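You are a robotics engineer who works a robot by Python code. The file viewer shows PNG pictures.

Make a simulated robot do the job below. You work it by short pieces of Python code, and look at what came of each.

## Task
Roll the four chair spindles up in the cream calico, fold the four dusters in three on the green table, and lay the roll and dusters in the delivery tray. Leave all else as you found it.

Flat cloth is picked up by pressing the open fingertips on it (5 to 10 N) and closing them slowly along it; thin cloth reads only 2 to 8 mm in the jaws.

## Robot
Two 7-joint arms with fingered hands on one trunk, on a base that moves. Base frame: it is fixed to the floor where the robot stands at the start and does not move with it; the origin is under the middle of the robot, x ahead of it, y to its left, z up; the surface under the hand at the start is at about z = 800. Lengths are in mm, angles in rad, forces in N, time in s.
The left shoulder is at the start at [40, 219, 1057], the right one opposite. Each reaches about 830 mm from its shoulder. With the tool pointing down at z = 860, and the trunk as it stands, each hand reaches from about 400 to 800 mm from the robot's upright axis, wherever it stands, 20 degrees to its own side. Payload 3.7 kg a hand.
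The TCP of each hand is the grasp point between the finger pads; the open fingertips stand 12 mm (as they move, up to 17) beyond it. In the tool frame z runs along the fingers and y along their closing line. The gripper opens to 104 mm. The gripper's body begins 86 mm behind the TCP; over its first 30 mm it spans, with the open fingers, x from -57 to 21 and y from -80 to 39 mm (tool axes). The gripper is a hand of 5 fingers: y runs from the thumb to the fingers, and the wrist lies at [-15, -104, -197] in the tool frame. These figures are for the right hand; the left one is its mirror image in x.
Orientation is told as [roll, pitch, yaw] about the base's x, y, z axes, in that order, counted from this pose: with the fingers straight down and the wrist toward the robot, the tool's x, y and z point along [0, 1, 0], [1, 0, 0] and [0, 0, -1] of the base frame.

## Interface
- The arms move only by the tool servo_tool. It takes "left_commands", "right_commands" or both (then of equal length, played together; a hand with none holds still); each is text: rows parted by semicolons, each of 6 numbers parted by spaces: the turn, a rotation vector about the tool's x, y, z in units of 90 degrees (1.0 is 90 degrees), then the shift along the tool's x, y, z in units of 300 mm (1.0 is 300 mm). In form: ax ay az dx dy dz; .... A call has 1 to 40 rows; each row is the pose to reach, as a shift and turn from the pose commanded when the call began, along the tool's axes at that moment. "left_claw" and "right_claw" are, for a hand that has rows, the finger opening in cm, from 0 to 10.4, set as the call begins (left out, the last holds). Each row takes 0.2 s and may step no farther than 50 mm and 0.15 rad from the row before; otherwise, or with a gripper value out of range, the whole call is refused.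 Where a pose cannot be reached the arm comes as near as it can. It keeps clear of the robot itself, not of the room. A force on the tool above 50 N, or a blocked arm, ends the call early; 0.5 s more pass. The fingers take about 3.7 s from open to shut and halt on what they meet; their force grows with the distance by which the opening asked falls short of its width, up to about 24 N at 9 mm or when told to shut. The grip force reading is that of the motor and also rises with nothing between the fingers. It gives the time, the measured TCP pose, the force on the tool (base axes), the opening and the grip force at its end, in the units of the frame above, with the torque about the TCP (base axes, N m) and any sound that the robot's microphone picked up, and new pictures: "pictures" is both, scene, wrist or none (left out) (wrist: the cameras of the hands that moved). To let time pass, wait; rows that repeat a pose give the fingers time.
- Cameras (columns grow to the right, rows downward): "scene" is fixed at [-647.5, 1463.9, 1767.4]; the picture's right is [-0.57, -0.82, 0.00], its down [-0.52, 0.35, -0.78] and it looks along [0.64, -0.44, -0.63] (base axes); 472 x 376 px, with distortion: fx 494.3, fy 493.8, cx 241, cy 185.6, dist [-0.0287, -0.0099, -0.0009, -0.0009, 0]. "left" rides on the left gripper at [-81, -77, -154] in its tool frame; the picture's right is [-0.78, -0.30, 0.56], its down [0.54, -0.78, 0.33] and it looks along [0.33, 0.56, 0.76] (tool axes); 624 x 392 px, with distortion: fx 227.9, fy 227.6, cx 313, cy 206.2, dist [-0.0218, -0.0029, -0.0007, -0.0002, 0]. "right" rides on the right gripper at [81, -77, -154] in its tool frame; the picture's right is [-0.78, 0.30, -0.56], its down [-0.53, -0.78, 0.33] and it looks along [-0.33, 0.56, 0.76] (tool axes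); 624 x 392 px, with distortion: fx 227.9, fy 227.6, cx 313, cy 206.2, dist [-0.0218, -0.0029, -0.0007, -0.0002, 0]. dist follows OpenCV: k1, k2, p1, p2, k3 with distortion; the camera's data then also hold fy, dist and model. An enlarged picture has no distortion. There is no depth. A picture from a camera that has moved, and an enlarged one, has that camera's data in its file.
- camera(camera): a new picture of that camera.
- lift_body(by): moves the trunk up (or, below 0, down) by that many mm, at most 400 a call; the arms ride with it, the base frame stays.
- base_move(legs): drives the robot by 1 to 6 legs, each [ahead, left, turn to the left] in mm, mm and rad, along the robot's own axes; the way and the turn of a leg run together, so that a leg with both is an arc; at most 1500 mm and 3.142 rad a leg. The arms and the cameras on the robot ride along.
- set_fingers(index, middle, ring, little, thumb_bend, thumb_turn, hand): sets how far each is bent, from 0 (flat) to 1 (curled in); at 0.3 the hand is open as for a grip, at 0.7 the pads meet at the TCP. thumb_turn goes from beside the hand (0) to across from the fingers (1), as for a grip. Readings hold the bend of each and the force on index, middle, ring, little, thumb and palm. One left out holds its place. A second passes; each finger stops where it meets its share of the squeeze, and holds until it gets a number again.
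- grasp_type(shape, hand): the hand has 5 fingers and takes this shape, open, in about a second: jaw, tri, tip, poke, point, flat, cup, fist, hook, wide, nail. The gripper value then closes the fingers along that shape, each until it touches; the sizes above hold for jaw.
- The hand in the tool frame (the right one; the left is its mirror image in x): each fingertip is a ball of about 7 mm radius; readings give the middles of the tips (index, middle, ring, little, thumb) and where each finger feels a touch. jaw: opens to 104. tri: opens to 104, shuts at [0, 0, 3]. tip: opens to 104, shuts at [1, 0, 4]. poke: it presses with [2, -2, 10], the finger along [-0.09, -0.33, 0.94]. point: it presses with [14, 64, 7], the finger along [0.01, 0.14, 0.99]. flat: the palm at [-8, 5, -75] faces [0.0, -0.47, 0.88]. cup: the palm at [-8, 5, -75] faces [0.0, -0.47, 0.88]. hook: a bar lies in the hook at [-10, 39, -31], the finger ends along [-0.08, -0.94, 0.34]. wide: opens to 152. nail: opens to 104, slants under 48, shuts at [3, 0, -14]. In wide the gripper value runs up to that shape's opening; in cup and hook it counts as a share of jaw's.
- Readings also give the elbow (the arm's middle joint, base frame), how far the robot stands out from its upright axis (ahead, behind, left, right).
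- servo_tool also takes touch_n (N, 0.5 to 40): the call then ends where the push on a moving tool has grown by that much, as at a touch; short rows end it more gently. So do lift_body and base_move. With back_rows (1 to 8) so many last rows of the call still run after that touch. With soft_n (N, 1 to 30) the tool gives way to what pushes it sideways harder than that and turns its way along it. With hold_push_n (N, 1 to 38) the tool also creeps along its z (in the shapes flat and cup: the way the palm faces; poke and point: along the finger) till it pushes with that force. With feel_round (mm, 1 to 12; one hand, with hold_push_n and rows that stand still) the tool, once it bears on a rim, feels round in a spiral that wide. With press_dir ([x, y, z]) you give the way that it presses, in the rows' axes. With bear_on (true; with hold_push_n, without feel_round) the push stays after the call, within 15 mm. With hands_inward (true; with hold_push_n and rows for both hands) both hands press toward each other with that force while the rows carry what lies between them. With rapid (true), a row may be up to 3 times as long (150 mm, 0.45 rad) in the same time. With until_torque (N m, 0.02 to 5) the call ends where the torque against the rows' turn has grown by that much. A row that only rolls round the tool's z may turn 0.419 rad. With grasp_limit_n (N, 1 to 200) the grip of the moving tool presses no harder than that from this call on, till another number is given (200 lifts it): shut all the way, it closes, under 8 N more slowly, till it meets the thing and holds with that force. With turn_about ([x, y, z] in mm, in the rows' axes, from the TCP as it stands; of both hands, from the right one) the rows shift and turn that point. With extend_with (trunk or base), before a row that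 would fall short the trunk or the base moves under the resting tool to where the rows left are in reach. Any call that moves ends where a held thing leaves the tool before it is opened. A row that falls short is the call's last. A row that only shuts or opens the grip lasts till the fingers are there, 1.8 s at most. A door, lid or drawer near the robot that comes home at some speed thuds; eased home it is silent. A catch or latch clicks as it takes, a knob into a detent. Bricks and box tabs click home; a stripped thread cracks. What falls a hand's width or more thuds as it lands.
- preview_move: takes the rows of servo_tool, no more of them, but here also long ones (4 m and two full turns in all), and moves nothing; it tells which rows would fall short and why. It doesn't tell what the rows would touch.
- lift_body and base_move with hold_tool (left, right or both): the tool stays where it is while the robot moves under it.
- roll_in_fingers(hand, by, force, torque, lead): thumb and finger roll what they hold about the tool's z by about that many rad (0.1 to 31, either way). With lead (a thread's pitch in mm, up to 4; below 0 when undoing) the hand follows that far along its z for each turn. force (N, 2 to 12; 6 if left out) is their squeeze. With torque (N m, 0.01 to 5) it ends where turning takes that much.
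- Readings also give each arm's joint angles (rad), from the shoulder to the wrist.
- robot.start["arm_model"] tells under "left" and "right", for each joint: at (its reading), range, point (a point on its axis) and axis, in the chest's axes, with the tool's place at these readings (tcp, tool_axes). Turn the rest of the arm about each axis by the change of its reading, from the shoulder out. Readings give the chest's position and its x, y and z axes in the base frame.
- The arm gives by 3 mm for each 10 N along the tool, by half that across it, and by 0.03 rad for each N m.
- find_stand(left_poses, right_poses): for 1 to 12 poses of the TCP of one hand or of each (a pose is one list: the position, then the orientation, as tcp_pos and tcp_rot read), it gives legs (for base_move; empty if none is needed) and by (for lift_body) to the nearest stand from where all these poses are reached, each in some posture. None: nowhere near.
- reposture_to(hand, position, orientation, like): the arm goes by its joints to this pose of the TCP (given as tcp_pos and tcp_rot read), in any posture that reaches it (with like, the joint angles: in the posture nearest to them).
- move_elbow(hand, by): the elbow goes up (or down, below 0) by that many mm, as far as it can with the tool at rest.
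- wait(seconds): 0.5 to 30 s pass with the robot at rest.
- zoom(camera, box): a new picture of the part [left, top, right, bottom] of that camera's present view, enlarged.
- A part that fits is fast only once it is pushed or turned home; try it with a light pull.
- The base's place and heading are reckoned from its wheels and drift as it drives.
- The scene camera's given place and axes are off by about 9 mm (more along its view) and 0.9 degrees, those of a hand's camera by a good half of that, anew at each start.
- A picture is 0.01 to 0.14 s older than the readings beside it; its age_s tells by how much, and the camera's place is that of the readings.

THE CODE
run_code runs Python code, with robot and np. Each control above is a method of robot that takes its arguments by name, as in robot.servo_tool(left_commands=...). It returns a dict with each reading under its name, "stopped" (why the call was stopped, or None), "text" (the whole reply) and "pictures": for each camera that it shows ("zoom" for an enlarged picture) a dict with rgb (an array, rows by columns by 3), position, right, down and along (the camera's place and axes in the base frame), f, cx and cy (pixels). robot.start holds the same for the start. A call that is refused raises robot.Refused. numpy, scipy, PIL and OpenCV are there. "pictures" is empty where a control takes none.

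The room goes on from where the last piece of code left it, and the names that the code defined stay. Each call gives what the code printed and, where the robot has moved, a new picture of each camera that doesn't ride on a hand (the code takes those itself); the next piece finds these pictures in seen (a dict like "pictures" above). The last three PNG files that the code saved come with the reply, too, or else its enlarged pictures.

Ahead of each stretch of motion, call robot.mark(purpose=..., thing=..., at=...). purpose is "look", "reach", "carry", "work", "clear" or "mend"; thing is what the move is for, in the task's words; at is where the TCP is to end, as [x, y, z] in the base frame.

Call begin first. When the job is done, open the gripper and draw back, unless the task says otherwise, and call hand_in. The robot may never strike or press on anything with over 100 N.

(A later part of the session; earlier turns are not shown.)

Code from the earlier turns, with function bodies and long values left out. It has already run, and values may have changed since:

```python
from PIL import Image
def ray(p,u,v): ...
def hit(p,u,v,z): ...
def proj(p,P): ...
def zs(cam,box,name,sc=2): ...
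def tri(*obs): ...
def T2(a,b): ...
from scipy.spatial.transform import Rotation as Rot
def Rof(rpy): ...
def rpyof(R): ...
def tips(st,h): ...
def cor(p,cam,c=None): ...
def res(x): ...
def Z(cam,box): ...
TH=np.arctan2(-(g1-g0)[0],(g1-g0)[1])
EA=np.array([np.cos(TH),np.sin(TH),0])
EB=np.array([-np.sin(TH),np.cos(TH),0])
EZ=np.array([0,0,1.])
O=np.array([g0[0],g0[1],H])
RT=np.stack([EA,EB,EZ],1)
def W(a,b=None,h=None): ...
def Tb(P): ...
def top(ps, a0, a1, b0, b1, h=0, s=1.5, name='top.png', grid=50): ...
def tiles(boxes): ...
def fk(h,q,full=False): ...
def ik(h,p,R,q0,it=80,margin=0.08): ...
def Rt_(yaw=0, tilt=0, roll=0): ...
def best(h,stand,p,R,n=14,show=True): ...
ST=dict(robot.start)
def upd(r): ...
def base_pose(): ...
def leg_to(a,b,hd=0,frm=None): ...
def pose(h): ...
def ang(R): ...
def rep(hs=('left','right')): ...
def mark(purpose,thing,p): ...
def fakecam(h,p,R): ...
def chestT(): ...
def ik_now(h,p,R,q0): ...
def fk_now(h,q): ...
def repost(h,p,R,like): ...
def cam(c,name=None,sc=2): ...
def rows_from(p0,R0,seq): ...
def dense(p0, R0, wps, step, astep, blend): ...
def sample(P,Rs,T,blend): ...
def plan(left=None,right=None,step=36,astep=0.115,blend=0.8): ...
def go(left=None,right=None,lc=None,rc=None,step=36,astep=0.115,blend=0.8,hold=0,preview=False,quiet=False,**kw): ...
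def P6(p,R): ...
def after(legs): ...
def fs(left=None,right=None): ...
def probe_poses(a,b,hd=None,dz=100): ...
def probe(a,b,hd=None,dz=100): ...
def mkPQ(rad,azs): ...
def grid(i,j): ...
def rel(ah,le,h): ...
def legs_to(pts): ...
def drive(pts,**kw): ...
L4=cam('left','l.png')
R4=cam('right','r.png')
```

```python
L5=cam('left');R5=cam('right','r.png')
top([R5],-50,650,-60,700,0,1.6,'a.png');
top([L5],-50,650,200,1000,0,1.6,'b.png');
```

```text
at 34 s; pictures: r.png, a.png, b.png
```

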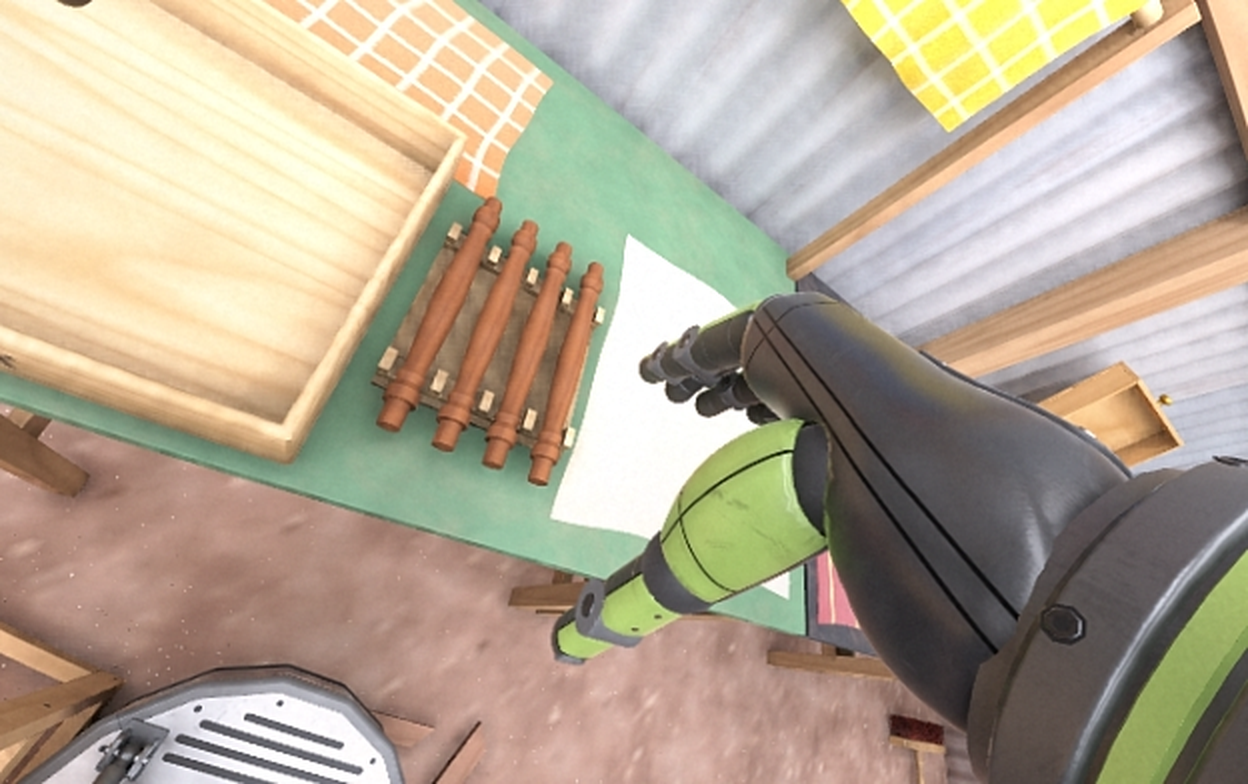

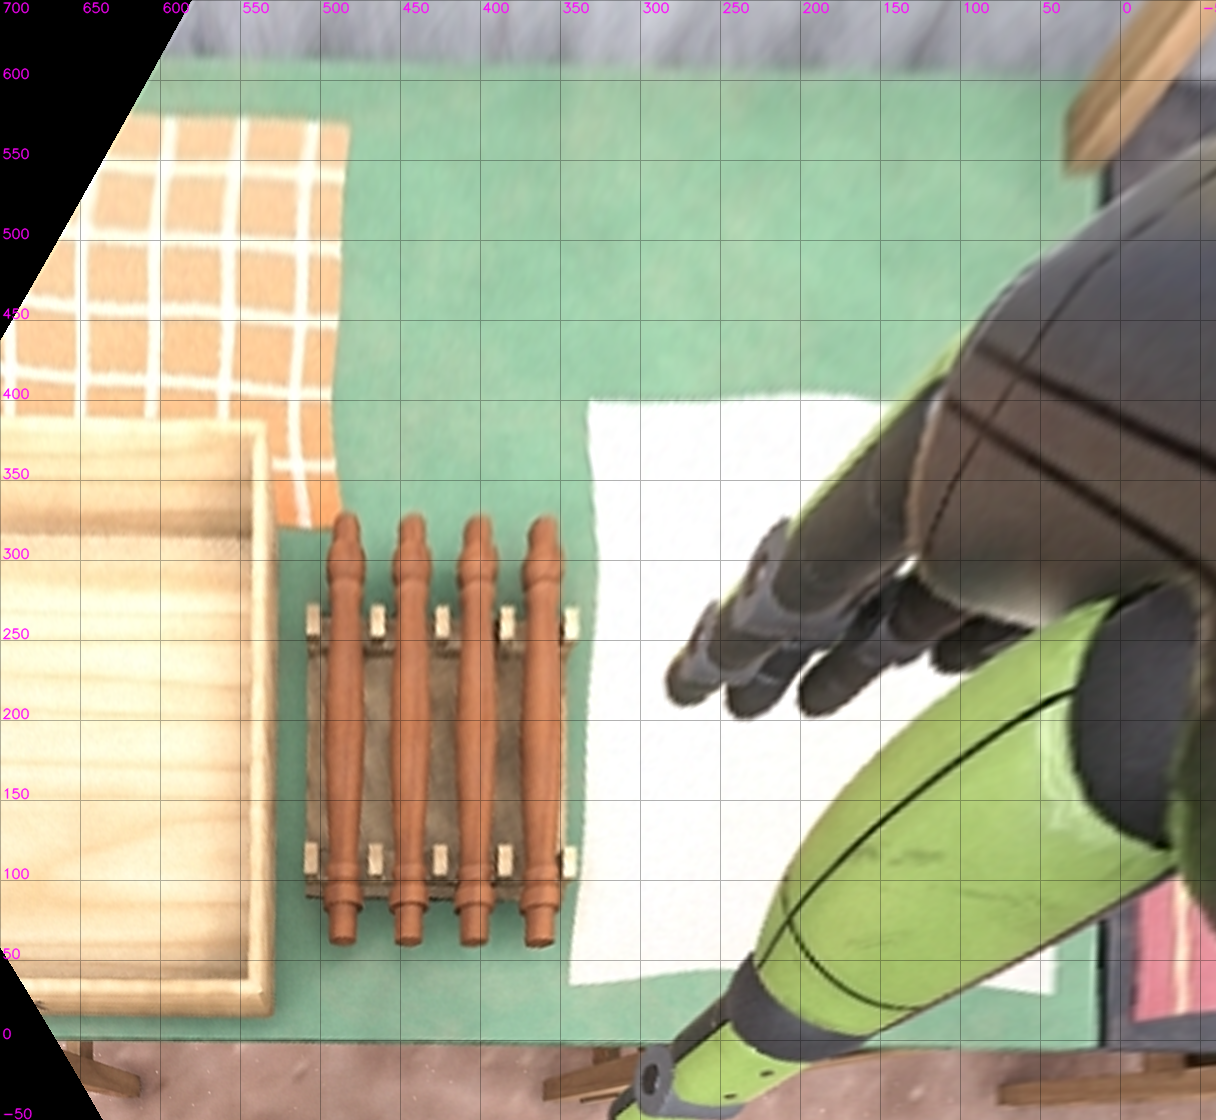

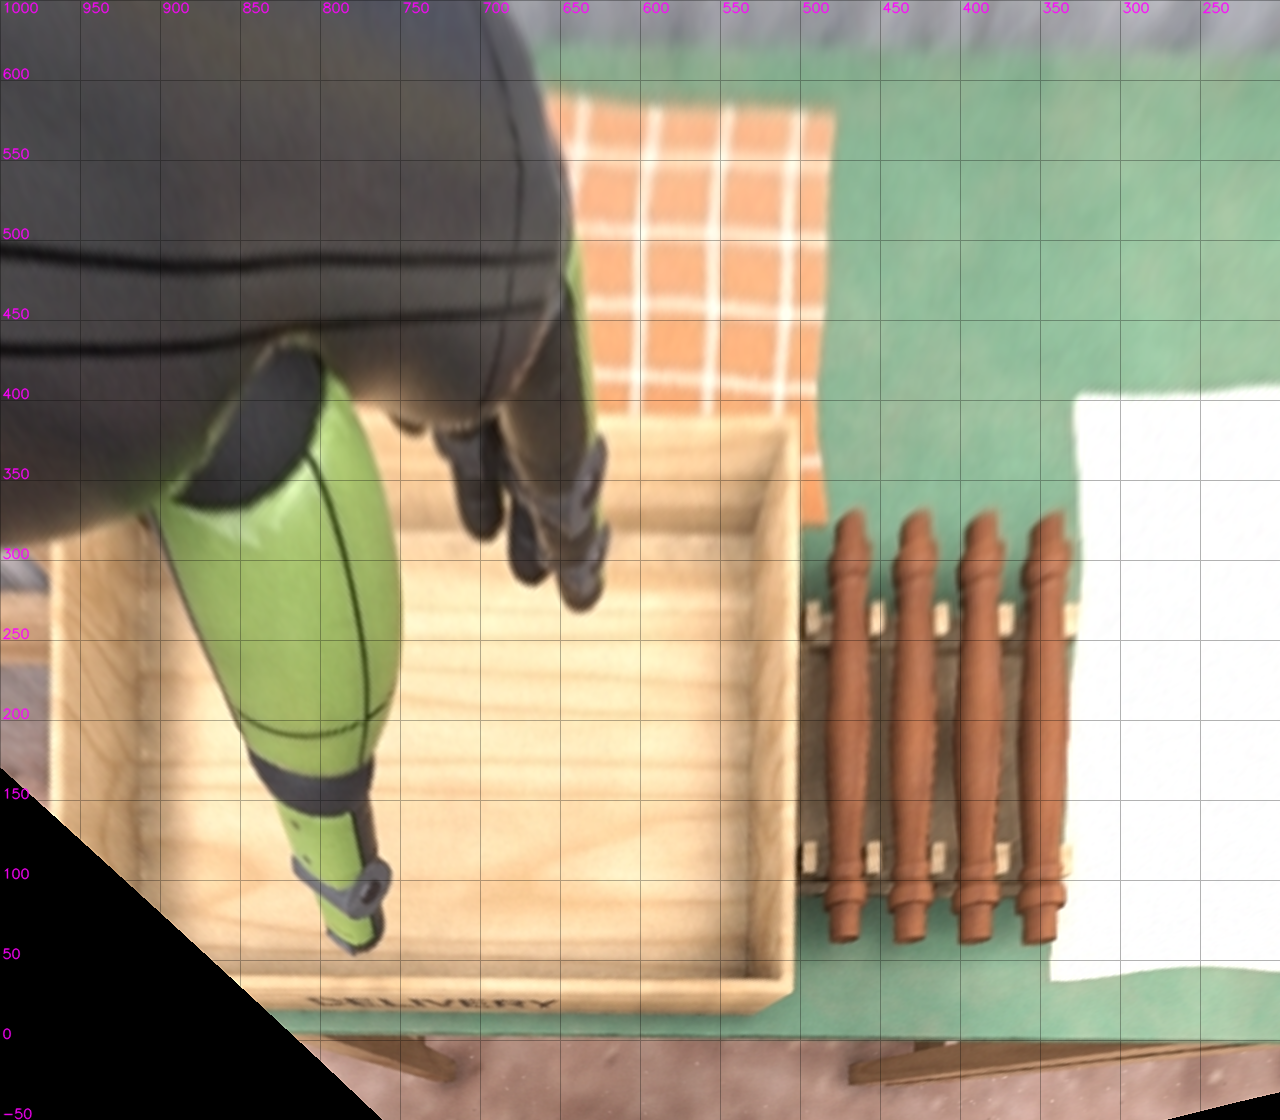

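```python
O0,RT0=O.copy(),RT.copy()
def reframe(da,db,dth):
    global O,TH,RT,EA,EB
    O=W(da,db,0);TH=TH+dth
    EA=np.array([np.cos(TH),np.sin(TH),0]);EB=np.array([-np.sin(TH),np.cos(TH),0]);RT=np.stack([EA,EB,EZ],1)
def fit2d(true,seen_):
    A=np.array(true,float);B=np.array(seen_,float);ca,cb=A.mean(0),B.mean(0);Hm=(A-ca).T@(B-cb)
    th=np.arctan2(Hm[0,1]-Hm[1,0],Hm[0,0]+Hm[1,1]);R2=np.array([[np.cos(th),-np.sin(th)],[np.sin(th),np.cos(th)]]);t=cb-R2@ca
    print('fit',t.round(1),np.degrees(th).round(2),'res',((A@R2.T+t)-B).round().tolist());return t[0],t[1],th
_cor=cor
def cor(p,cam,c=None):
    q=_cor(p,cam,c)
    if cam=='scene':
        M=RT@RT0.T;q['position']=O+M@(q['position']-O0)
        for k in('right','down','along'):q[k]=M@q[k]
    return q
reframe(*fit2d([(36,336),(404,327),(33,30),(577,480),(0,0),(13,523),(36,336),(404,327),(577,480)],[(35,344),(401,332),(29,40),(572,481),(-5,13),(15,530),(37,343),(403,329),(583,478)]))
rep()
pre=[160,340,150]
for q0 in ([1.2,0.5,-1.0,1.2,1.7,-1.5,-1.0],[1.6,0.5,-1.5,1.2,2.0,-1.3,-1.0]):
    q,e1,e2,P=ik_now('right',pre,Rt_(90),q0);print(q.round(2),e1,P[3].round())
    qa=np.array(ST['right_joint angles'])
    for s in np.linspace(0,1,7):
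        t,R,P=fk_now('right',qa+(q-qa)*s);print('  ',t.round(),P[5].round(),P[3].round())
for pp,yaw in (([173,364,26],90),([173,479,26],90),([170,177,14],0)):
    q,e1,e2,P=ik_now('right',pp,Rt_(yaw),q);print(q.round(2),e1)
go(right=[(pre,Rt_(90))],preview=True)
```

```text
fit [-5.8  9.2] -0.86 res [[0.0, 1.0], [2.0, -2.0], [-1.0, -1.0], [6.0, -1.0], [-1.0, -4.0], [0.0, 2.0], [-2.0, 2.0], [0.0, 1.0], [-5.0, 2.0]]
t 34.5 stopped None base [-420.   440.3   -9.2] chest 1058.6
  left [ 50.4 666.8 190.7] [-29.1   0.3  -0.1] F [0.  0.2 0. ] w 103.7 gf 0.1 ff [0.0, 0.0, 0.0, 0.0, 0.0, 0.0] q [ 1.64  1.33 -1.18  2.07  1.55 -1.36  0.41]
  right [ -0.9 388.3 207.7] [-9.6 -0.4  0.1] F [-0.1  0.  -0.4] w 103.7 gf 0.0 ff [0.0, 0.0, 0.0, 0.0, 0.0, 0.0] q [ 2.02  0.3  -1.55  1.92 -1.75  1.6  -1.53]
[ 1.58  0.02 -1.01  0.52  1.7  -1.64 -1.19] 0.0028362062919032797 [ 358. -211.   15.]
   [ -1. 386. 208.] [-106.  388.  406.] [-157.   99.  397.]
   [-48. 540. 271.] [-53. 386. 432.] [-143.  112.  379.]
   [  8. 595. 459.] [ -0. 371. 449.] [-131.  124.  360.]
   [181. 488. 566.] [ 52. 346. 452.] [-121.  137.  340.]
   [323. 336. 455.] [101. 312. 437.] [-113.  150.  319.]
   [302. 291. 244.] [144. 274. 402.] [-107.  164.  298.]
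   [160. 340. 150.] [175. 236. 347.] [-104.  177.  276.]
[ 1.68  0.06 -1.43  0.52  2.11 -1.53 -1.23] 0.04038773552113646 [ 356. -220.   38.]
   [ -1. 386. 208.] [-106.  388.  406.] [-157.   99.  397.]
   [-52. 529. 248.] [-46. 384. 418.] [-145.  110.  383.]
   [ 18. 593. 410.] [ 11. 370. 423.] [-135.  121.  367.]
   [202. 504. 497.] [ 64. 346. 418.] [-126.  133.  351.]
   [331. 353. 390.] [111. 315. 403.] [-118.  145.  334.]
   [293. 297. 210.] [148. 277. 380.] [-112.  157.  317.]
   [160. 340. 150.] [175. 236. 347.] [-107.  169.  300.]
[ 1.49 -0.08 -1.47  0.3   2.08 -1.4  -1.42] 0.026384712096659244
[ 1.5  -0.32 -1.56  0.18  2.15 -1.29 -1.33] 10.626746066858132
[ 1.87  0.51 -2.25  1.42  1.37 -0.63  0.96] 0.00140455274190729
17 rows; right hand would fall short: row 10, 11, 12, 13, 14, 15, 16, 17 (row 10: joint 7 at its end (1 is at the shoulder); short by 5.0 mm and 0.052 rad; another posture of the arm reaches the last pose; with extend_with the robot looks for a place from which the rows are in reach)
right fingertips at the last pose, as now bent (base frame): [[374.0, 922.0, 945.0], [390.0, 926.0, 944.0], [407.0, 929.0, 948.0], [422.0, 930.0, 967.0], [402.0, 808.0, 946.0]]
at 34 s; pictures: scene
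```

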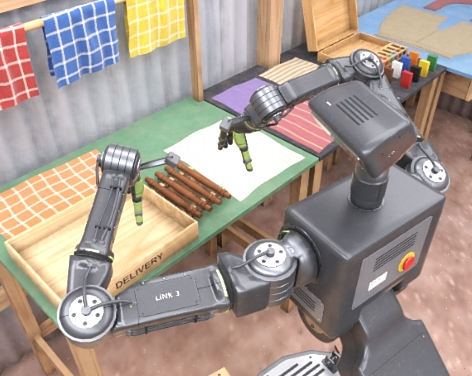

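```python
def Rg(yaw,lean=10):  # right hand: wrist leans toward the tool's +x side
    return Rt_(yaw)@Rot.from_euler('y',np.radians(-lean)).as_matrix()
print((Rg(90)@[-15,-104,-197]).round())
q=[1.3,0.3,-1.2,1.0,1.8,-1.4,-1.0]
for pp,yaw in (([166,362,110],90),([168,364,26],90),([168,479,26],90),([170,177,14],0)):
    q,e1,e2,P=ik_now('right',pp,Rg(yaw),q);print(q.round(2),round(e1,1))
mark('reach','chair spindle',[168,364,28])
try:
    repost('right',[160,362,120],Rg(90),[1.3,0.3,-1.2,1.0,1.8,-1.4,-1.0]);rep()
except robot.Refused as e: print(e)
```

```text
[ -19. -104.  197.]
[ 1.48  0.16 -1.16  0.89  1.74 -1.36 -1.11] 0.0
[ 1.35  0.16 -1.2   0.87  1.7  -1.24 -1.19] 0.0
[ 1.39 -0.13 -1.24  0.67  1.65 -1.17 -1.12] 0.0
[ 1.44  0.57 -1.52  1.43  0.89 -1.16  0.78] 0.0
t 40.3 stopped None base [-420.1  440.3   -9.2] chest 1057.9
  left [ 50.8 666.5 190.4] [-29.2   0.2  -0.1] F [-0.1  0.   0.2] w 103.7 gf 0.1 ff [0.0, 0.0, 0.1, 0.1, 0.1, 0.0] q [ 1.64  1.33 -1.18  2.06  1.55 -1.36  0.41]
  right [160.1 361.6 119.6] [ 89.9  -0.2 -10.1] F [-0.3 -0.   0.1] w 103.7 gf 0.1 ff [0.1, 0.1, 0.0, 0.1, 0.0, 0.0] q [ 1.5   0.19 -1.16  0.94  1.74 -1.37 -1.08]
at 40 s; pictures: scene
```

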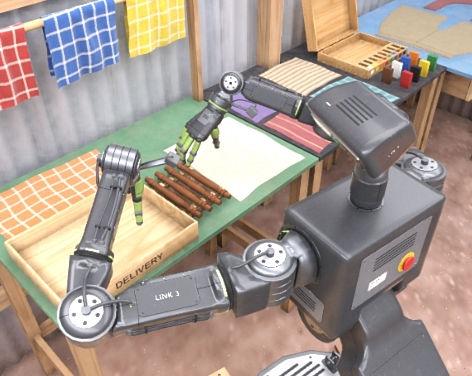

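```python
def tipsT(h): return Tb(tips(ST,h))
r=go(right=[([168,360,58],Rg(90),7)],rc=32)
print(tipsT('right').round(1),ST['right_fingertips'])
R6=cam('right','r.png');top([R6],20,330,300,540,26,3.5,'a.png',10)
L6=cam('left');z=Z('left',[300,40,560,240]);Image.fromarray(z['rgb']).resize((1248,784),Image.LANCZOS).save('b.png')
```

```text
t 43.8 stopped None base [-420.1  440.3   -9.2] chest 1058.7
  right [168.1 360.8  58.4] [90.   0.1 -9.8] F [-0.2 -0.2  0.2] w 32.7 gf 0.1 ff [0.0, 0.0, 0.1, 0.1, 0.1, 0.0] q [ 1.4   0.17 -1.2   0.89  1.73 -1.29 -1.17]
[[162.3 384.2  53.3]
 [180.  383.9  55.7]
 [194.4 384.7  63.1]
 [208.6 385.9  77.5]
 [168.3 336.   55.3]] [[6.6, 23.4, 4.1], [-11.3, 23.1, 4.7], [-26.7, 23.9, -0.1], [-43.2, 25.1, -11.9], [0.3, -24.8, 3.0]]
at 44 s; pictures: scene, r.png, a.png, b.png
```

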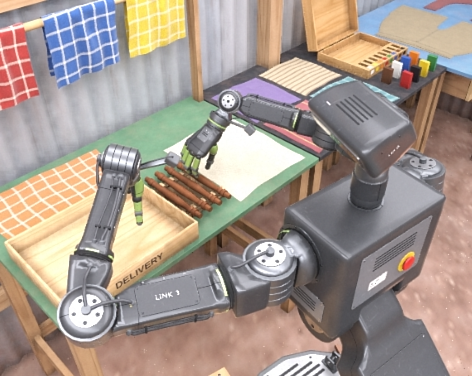

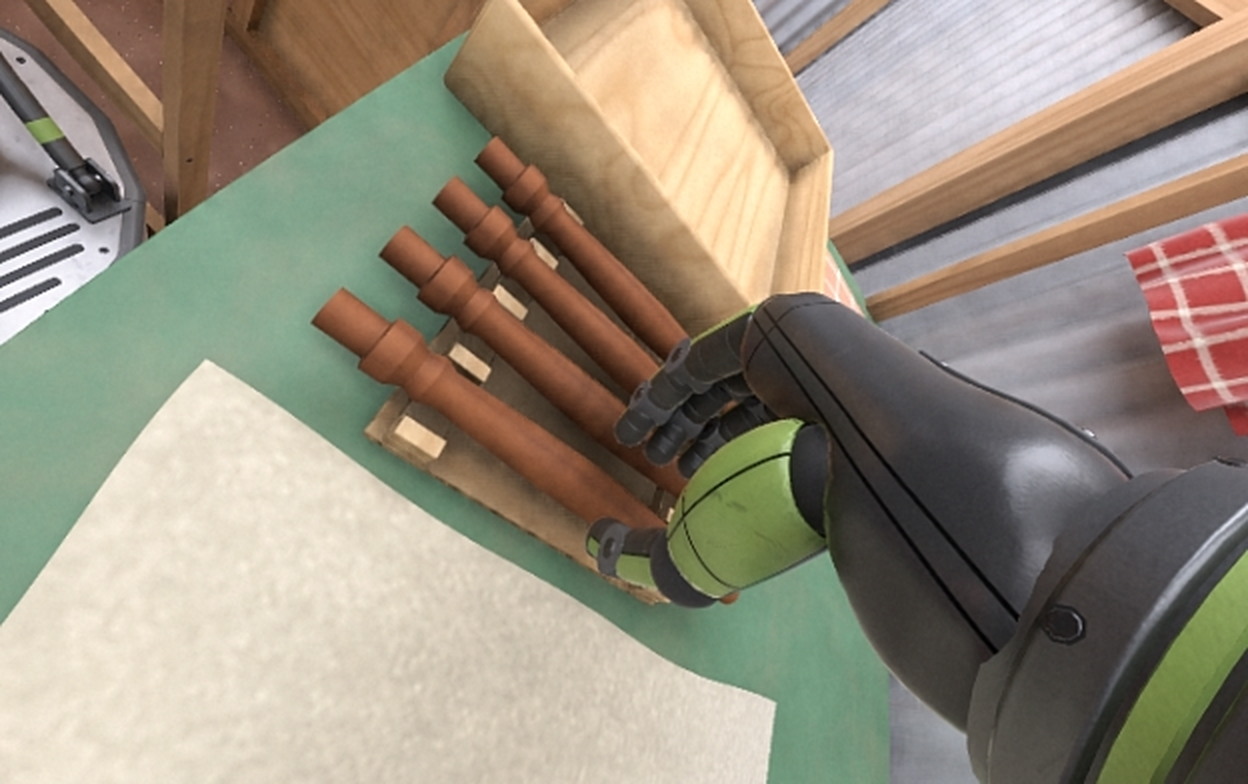

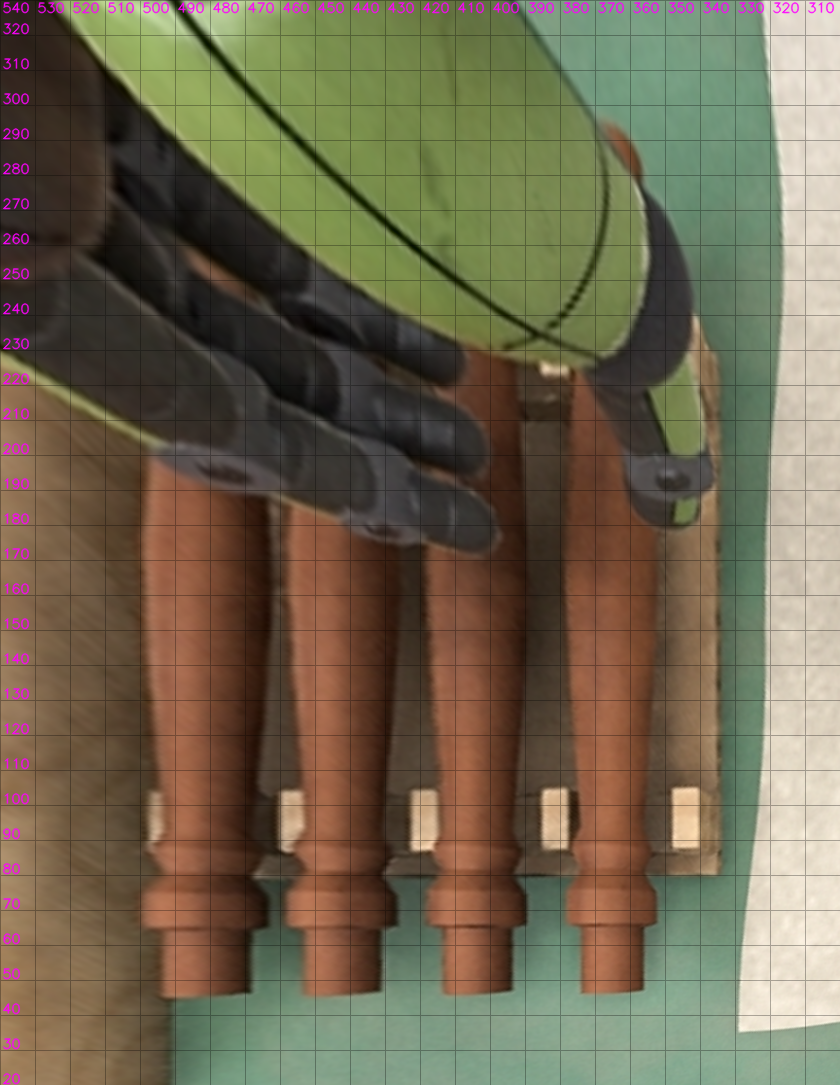

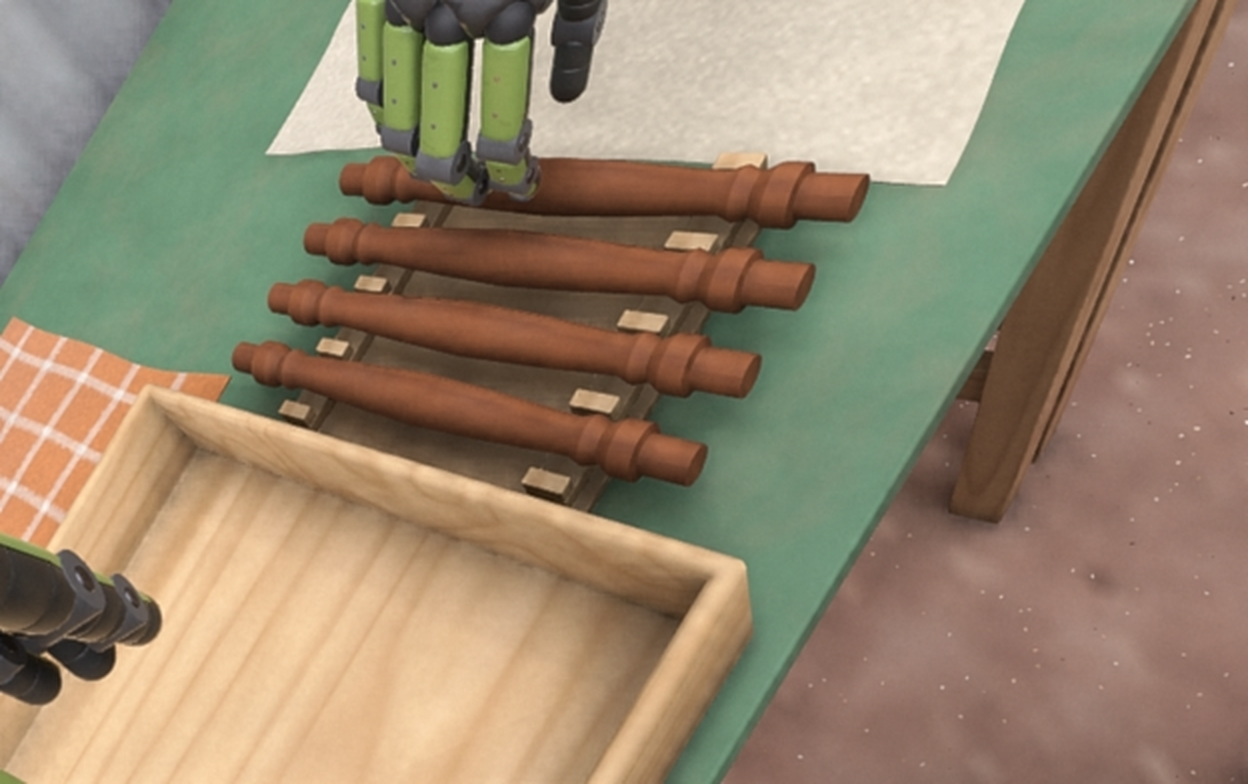

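```python
r=go(right=[([168,357.5,50],Rg(90),10),([168,357.5,27],Rg(90),6)],touch_n=5,blend=0.3)
if not r['stopped']:
    r=go(right=[([168,360,27],Rg(90),1)],rc=0,hold=4,blend=0,grasp_limit_n=14)
    print(tipsT('right').round(1))
cam('right','r.png');
```

```text
t 45.8 stopped stopped in row 6 (right hand): the force on the tool changed by as much as was asked; the commanded pose now lies on the row's line, as far along as the tool got base [-420.1  440.3   -9.2] chest 1058.6
  right [167.3 357.5  35.8] [ 90.    0.5 -10. ] F [-0.6 -0.4  1.7] w 32.7 gf 0.0 ff [0.1, 1.6, 0.1, 0.0, 0.0, 0.0] q [ 1.36  0.18 -1.19  0.89  1.71 -1.26 -1.19]
at 46 s; pictures: scene, r.png
```

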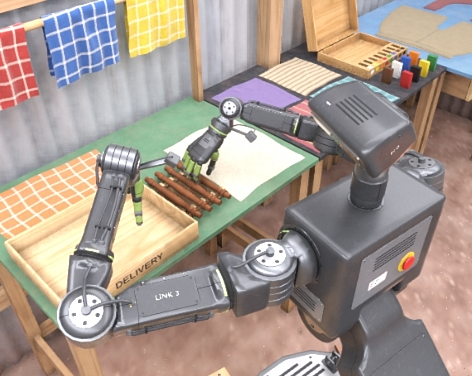

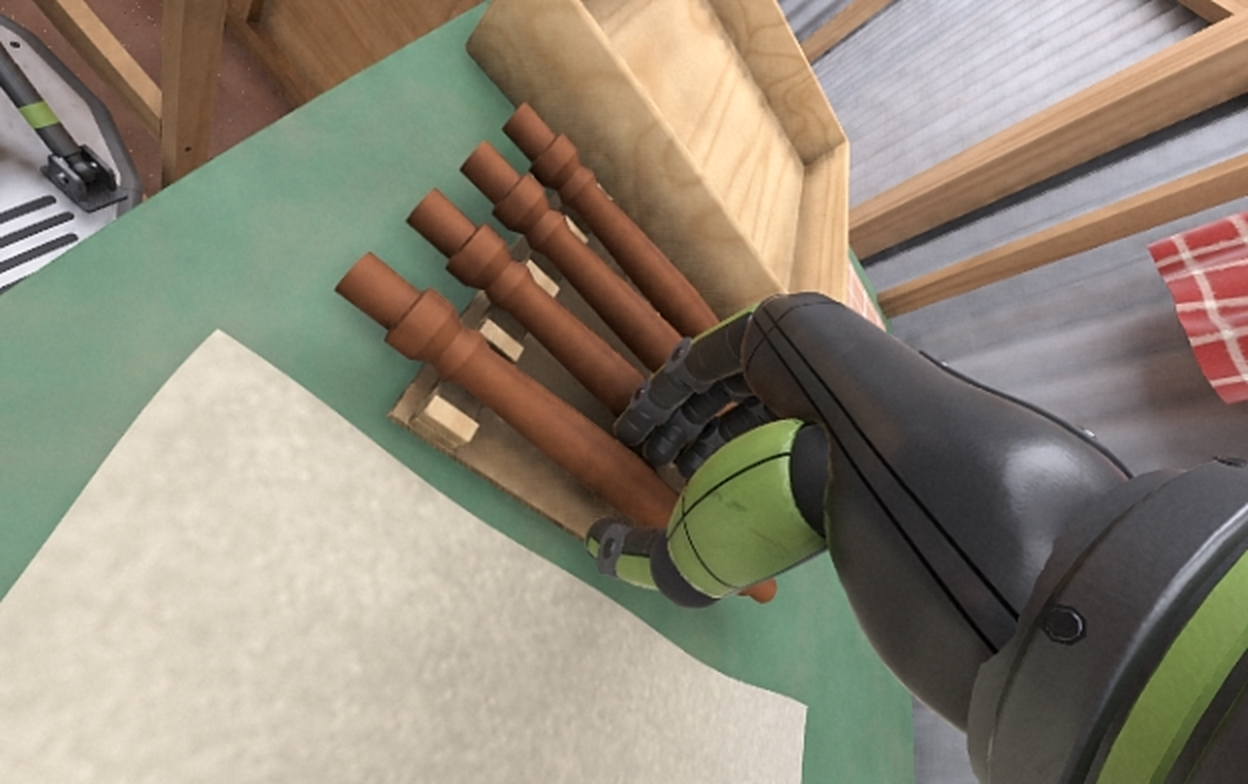

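```python
print([l for l in r['text'].split('\n') if l.startswith('right')])
print(tipsT('right').round(1))
R7=cam('right');top([R7],20,330,300,540,26,3.5,'a.png',10)
z=Z('left',[350,60,470,150]);Image.fromarray(z['rgb']).resize((1248,784),Image.LANCZOS).save('b.png')
```

```text
['right_tcp_pos: [394.2, 885.4, 833.8]', 'right_tcp_rot: [-0.175, -0.009, 1.761]', 'right_force: [-0.5, -0.5, 1.7]', 'right_moment: [0.11, -0.05, -0.02]', 'right_gripper_width: 32.7', 'right_gripper_force: 0.0', 'right_shape: jaw', 'right_bend: [0.58, 0.58, 0.58, 0.57, 0.57, 1.0]', 'right_finger forces: [0.1, 1.6, 0.1, 0.0, 0.0, 0.0]', 'right_fingertips: [[6.6, 23.4, 4.1], [-11.3, 23.1, 4.7], [-26.7, 23.9, -0.1], [-43.2, 25.1, -11.9], [0.3, -24.8, 3.0]]', 'right_touch: [-, [-10.4, 39.9, 1.1], -, -, -]', 'right_joint angles: [1.358, 0.182, -1.189, 0.894, 1.714, -1.26, -1.194]', 'right_elbow: [156.1, 607.0, 1000.1]', "right joints allow a turn about the tool's z of: [3.316, -0.349]"]
[[161.5 380.9  30.8]
 [179.3 380.6  33.3]
 [193.6 381.4  40.8]
 [207.8 382.4  55.3]
 [167.6 332.7  32.6]]
at 46 s; pictures: a.png, b.png
```

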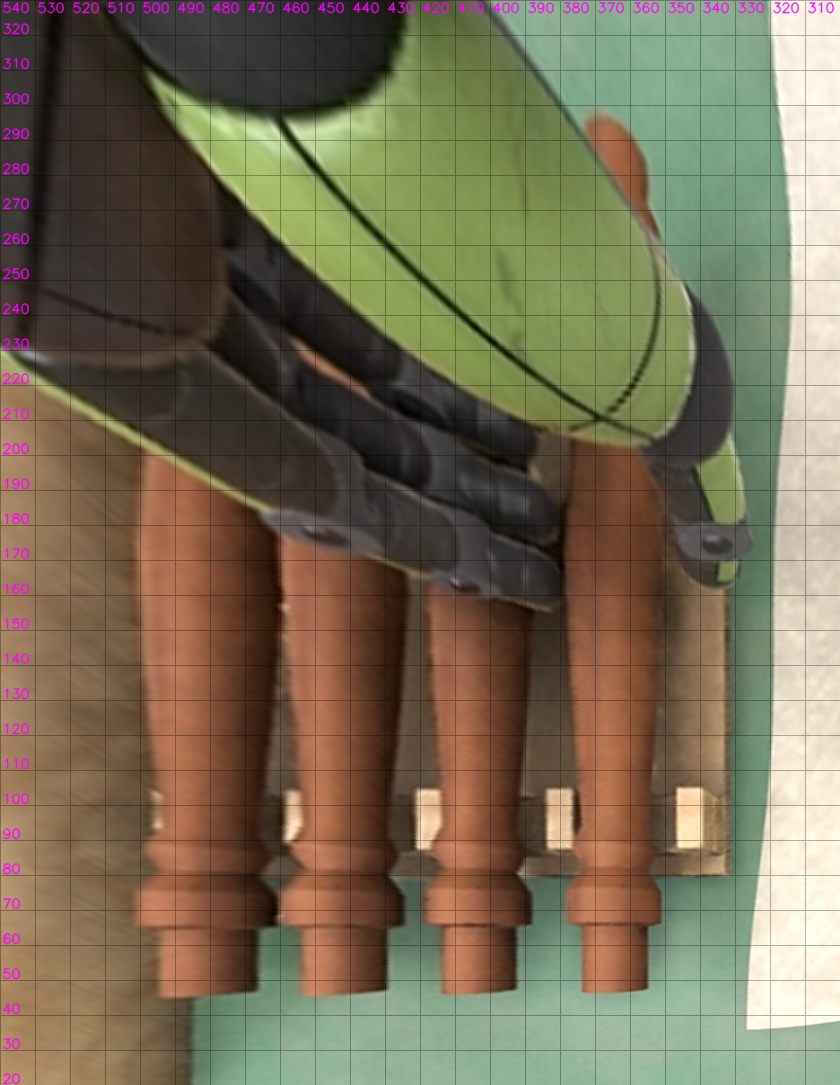

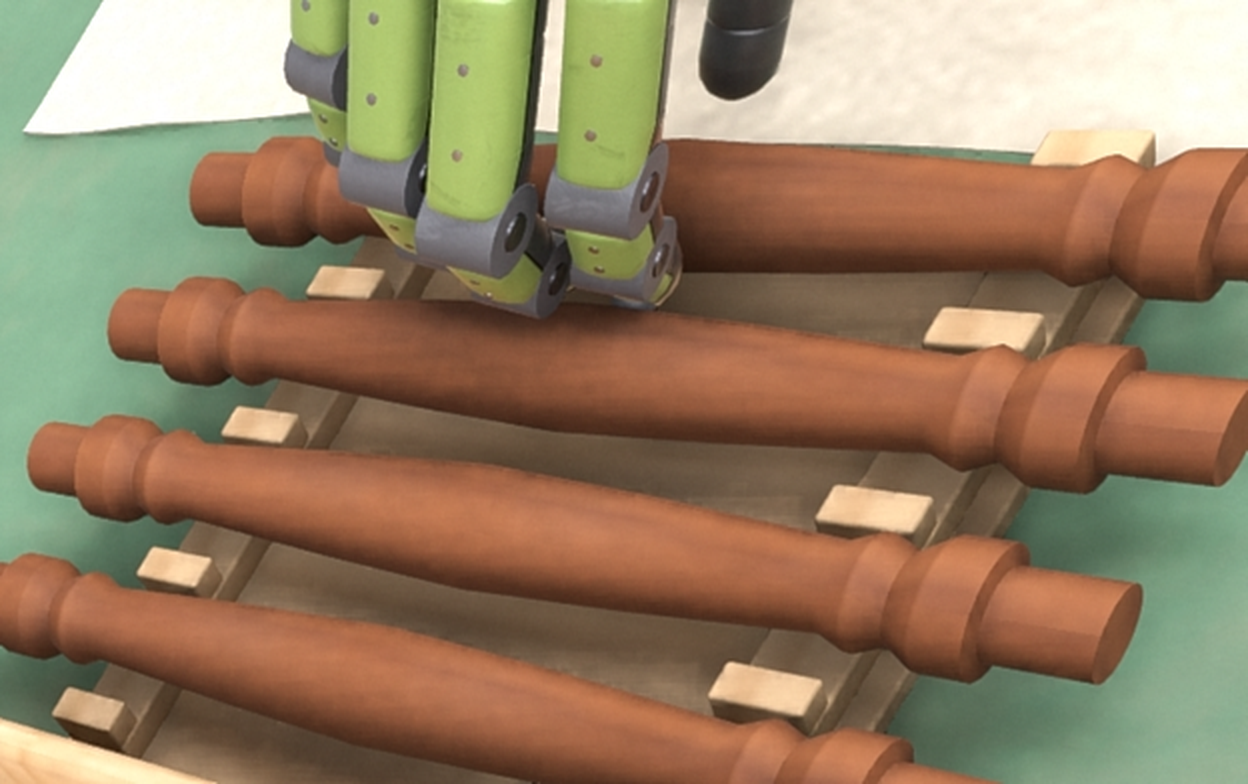

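```python
def Rg(yaw,lean=10,tilt=17): return Rt_(yaw)@Rot.from_euler('y',np.radians(-lean)).as_matrix()@Rot.from_euler('x',np.radians(-tilt)).as_matrix()
print((Rg(90)@[-15,-104,-197]).round(),(Rg(90)@[0,40,1]).round())
r=go(right=[([168,357,36],Rg(90)),([168,357,28.5],Rg(90),4)],touch_n=6,blend=0.3,astep=0.08)
if not r['stopped']:
    r=go(right=[([168,359.5,28.5],Rg(90),1)],rc=0,hold=4,blend=0,grasp_limit_n=14)
print(tipsT('right').round(1),ST['right_touch'] if 'right_touch' in ST else '')
cam('right','r.png');
```

```text
[ -13. -157.  158.] [-2. 39. 11.]
t 47.5 stopped None base [-420.1  440.3   -9.2] chest 1058.7
  right [168.7 356.2  27.7] [ 93.   16.4 -10.5] F [-0.1  0.1  0.3] w 32.7 gf 0.1 ff [0.3, 0.0, 0.0, 0.0, 0.1, 0.0] q [ 1.24  0.2  -1.02  0.79  1.88 -1.28 -1.45]
t 49.2 stopped None base [-420.1  440.3   -9.2] chest 1058.7
  right [167.4 359.7  28.9] [ 93.1  16.4 -10.6] F [0.  0.2 0.4] w 17.9 gf 14.0 ff [6.7, 3.6, 2.7, 0.0, 12.3, 0.1] q [ 1.24  0.2  -1.02  0.8   1.88 -1.27 -1.44]
[[161.5 376.1  28.6]
 [178.  375.5  31.9]
 [192.7 372.8  36.4]
 [206.6 368.3  51. ]
 [168.9 342.1  20.8]] [[5.8, 11.1, 2.5], [-11.3, 10.3, 5.3], [-26.7, 7.3, 1.6], None, [0.1, -14.2, 3.3]]
at 49 s; pictures: scene, r.png
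```

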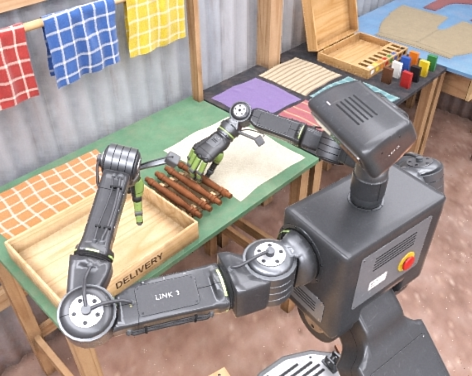

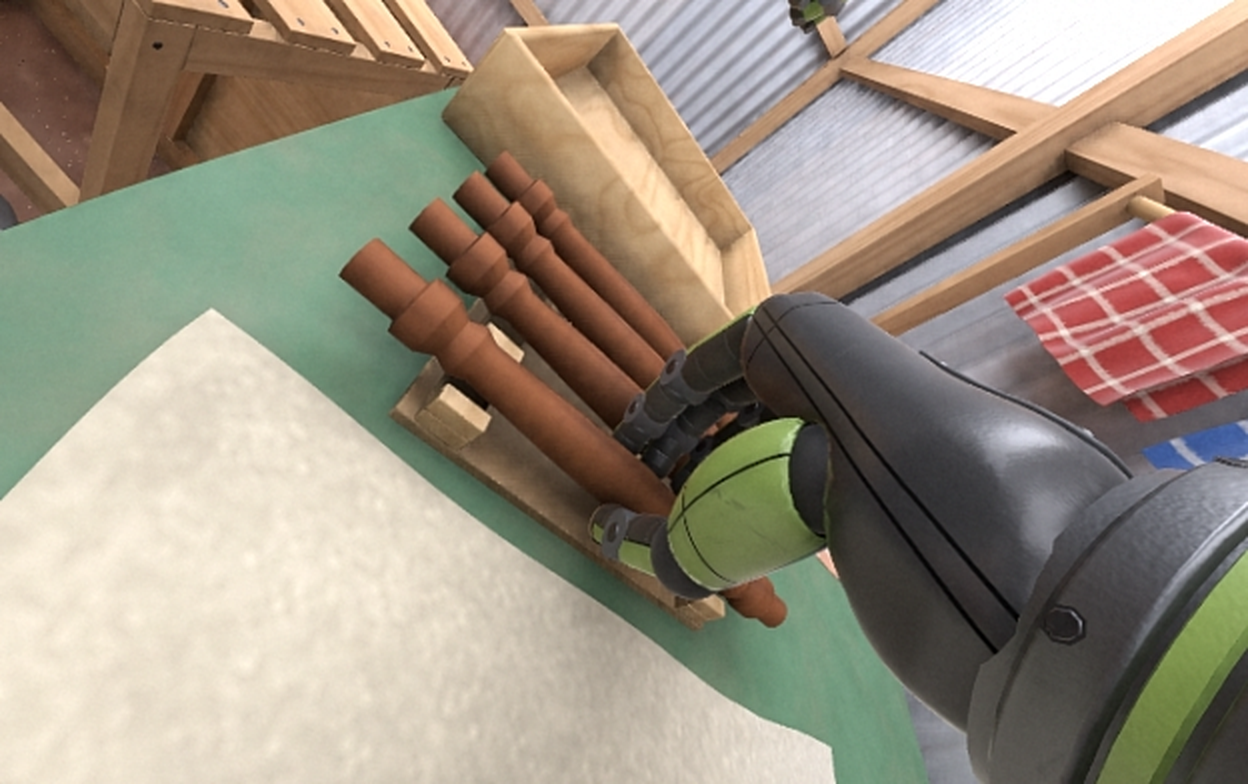

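```python
mark('carry','chair spindle',[188,179,16])
r=go(right=[([168,359.5,70],Rg(90),20),([178,270,85],Rg(45,10,12)),([188,179,60],Rg(0,10,8)),([188,179,28],Rg(0,10,8),20)])
R8=cam('right','r.png');top([R8],0,420,0,360,24,2.5,'a.png',20);
```

```text
t 53.7 stopped None base [-420.1  440.3   -9.2] chest 1057.9
  right [188.  178.7  27.4] [  1.4   7.8 -10. ] F [-0.   0.5 -0.7] w 17.3 gf 13.7 ff [7.4, 2.7, 1.9, 0.0, 12.2, 0.1] q [ 1.29  0.57 -1.3   1.47  0.68 -1.16  0.74]
at 54 s; pictures: scene, r.png, a.png
```

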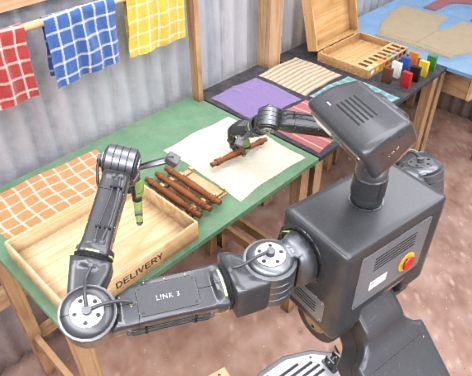

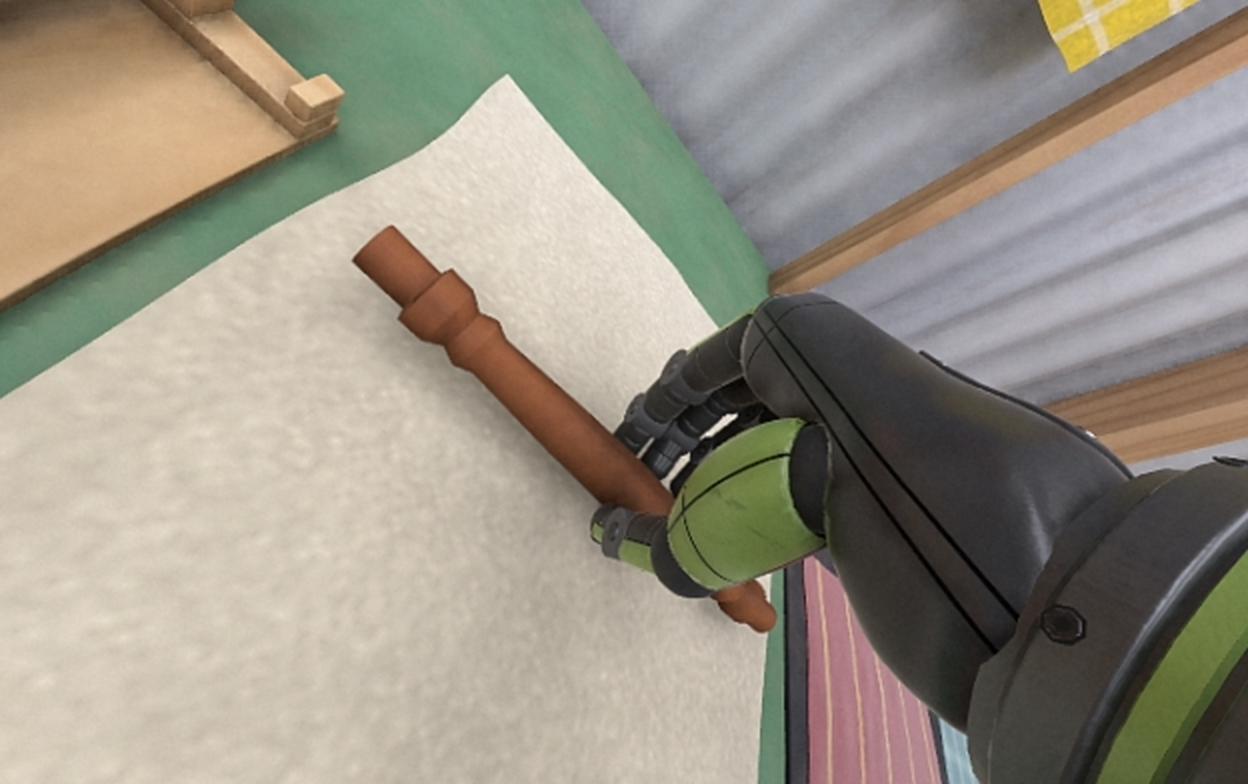

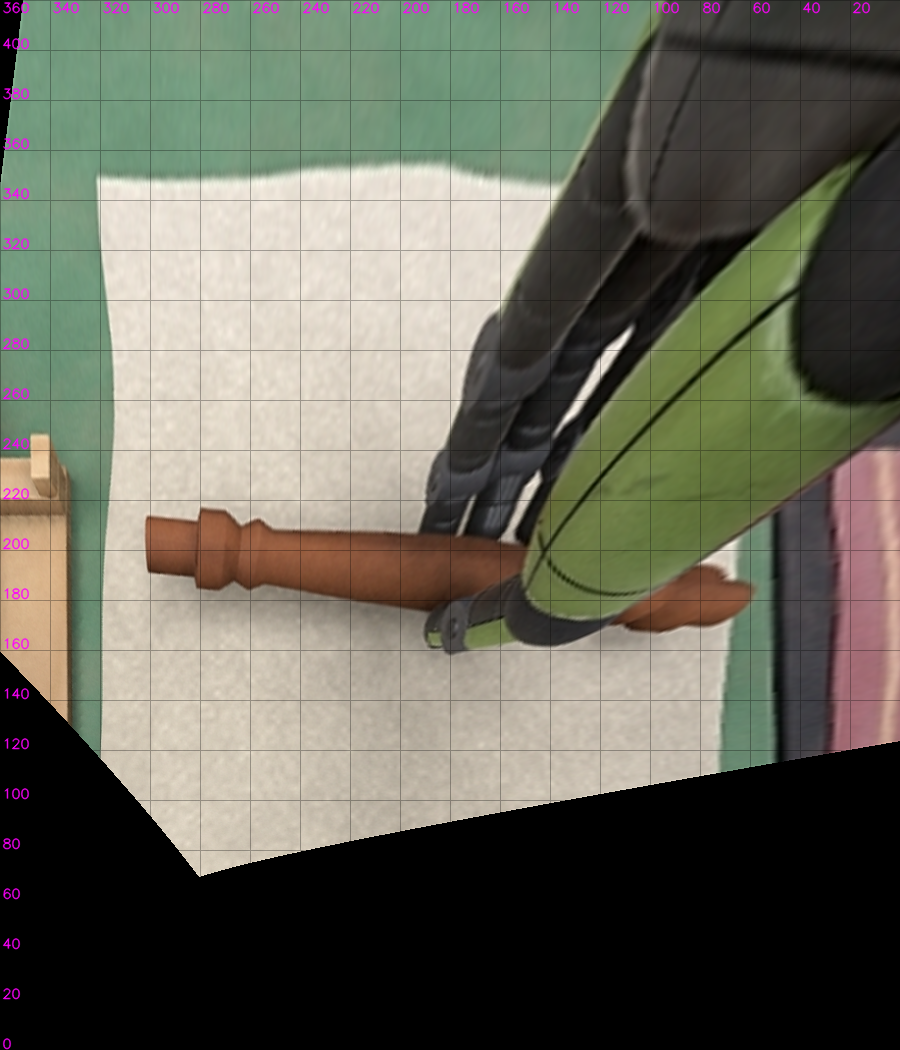

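```python
zS=Z('scene',[195,120,285,192]);Image.fromarray(zS['rgb']).resize((944,752),Image.LANCZOS).save('a.png')
top([zS],100,280,30,330,24,3,'b.png',20);
```

```text
at 54 s; pictures: a.png, b.png
```

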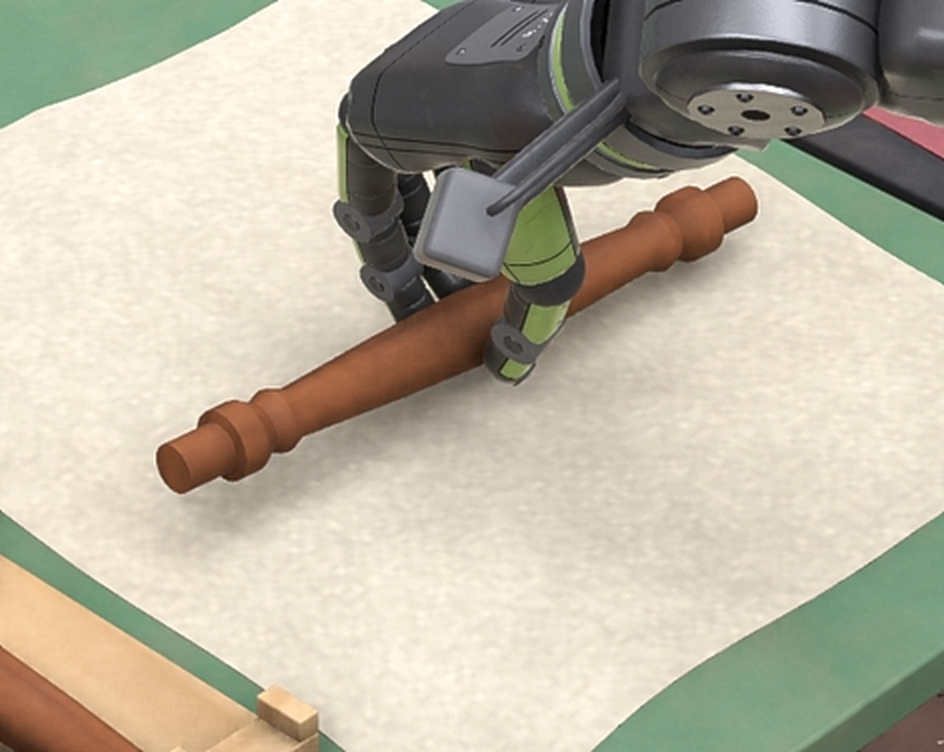

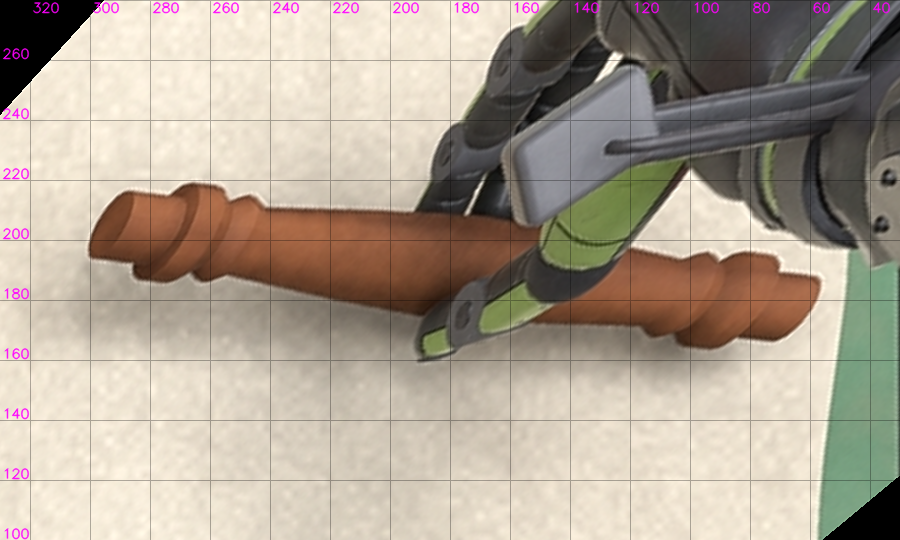

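```python
Rp=Rg(3,13.5,8)
r=go(right=[([186,180,21],Rp,6),([186,180,11],Rp,4)],touch_n=2.5,blend=0.3,astep=0.05)
print(tipsT('right').round(1))
```

```text
t 55.3 stopped stopped in row 5 (right hand): the force on the tool changed by as much as was asked; the commanded pose now lies on the row's line, as far along as the tool got base [-420.1  440.3   -9.2] chest 1057.9
  right [185.9 180.3  15. ] [  4.7   7.7 -13.7] F [0.  0.2 0.1] w 17.3 gf 14.6 ff [7.4, 2.8, 2.1, 0.0, 12.3, 0.0] q [ 1.27  0.57 -1.33  1.48  0.64 -1.14  0.7 ]
[[201.9 186.4  11.9]
 [201.7 169.9  15.5]
 [199.7 155.3  23.5]
 [198.5 142.7  38. ]
 [167.5 178.1  10.6]]
at 55 s; pictures: scene
```

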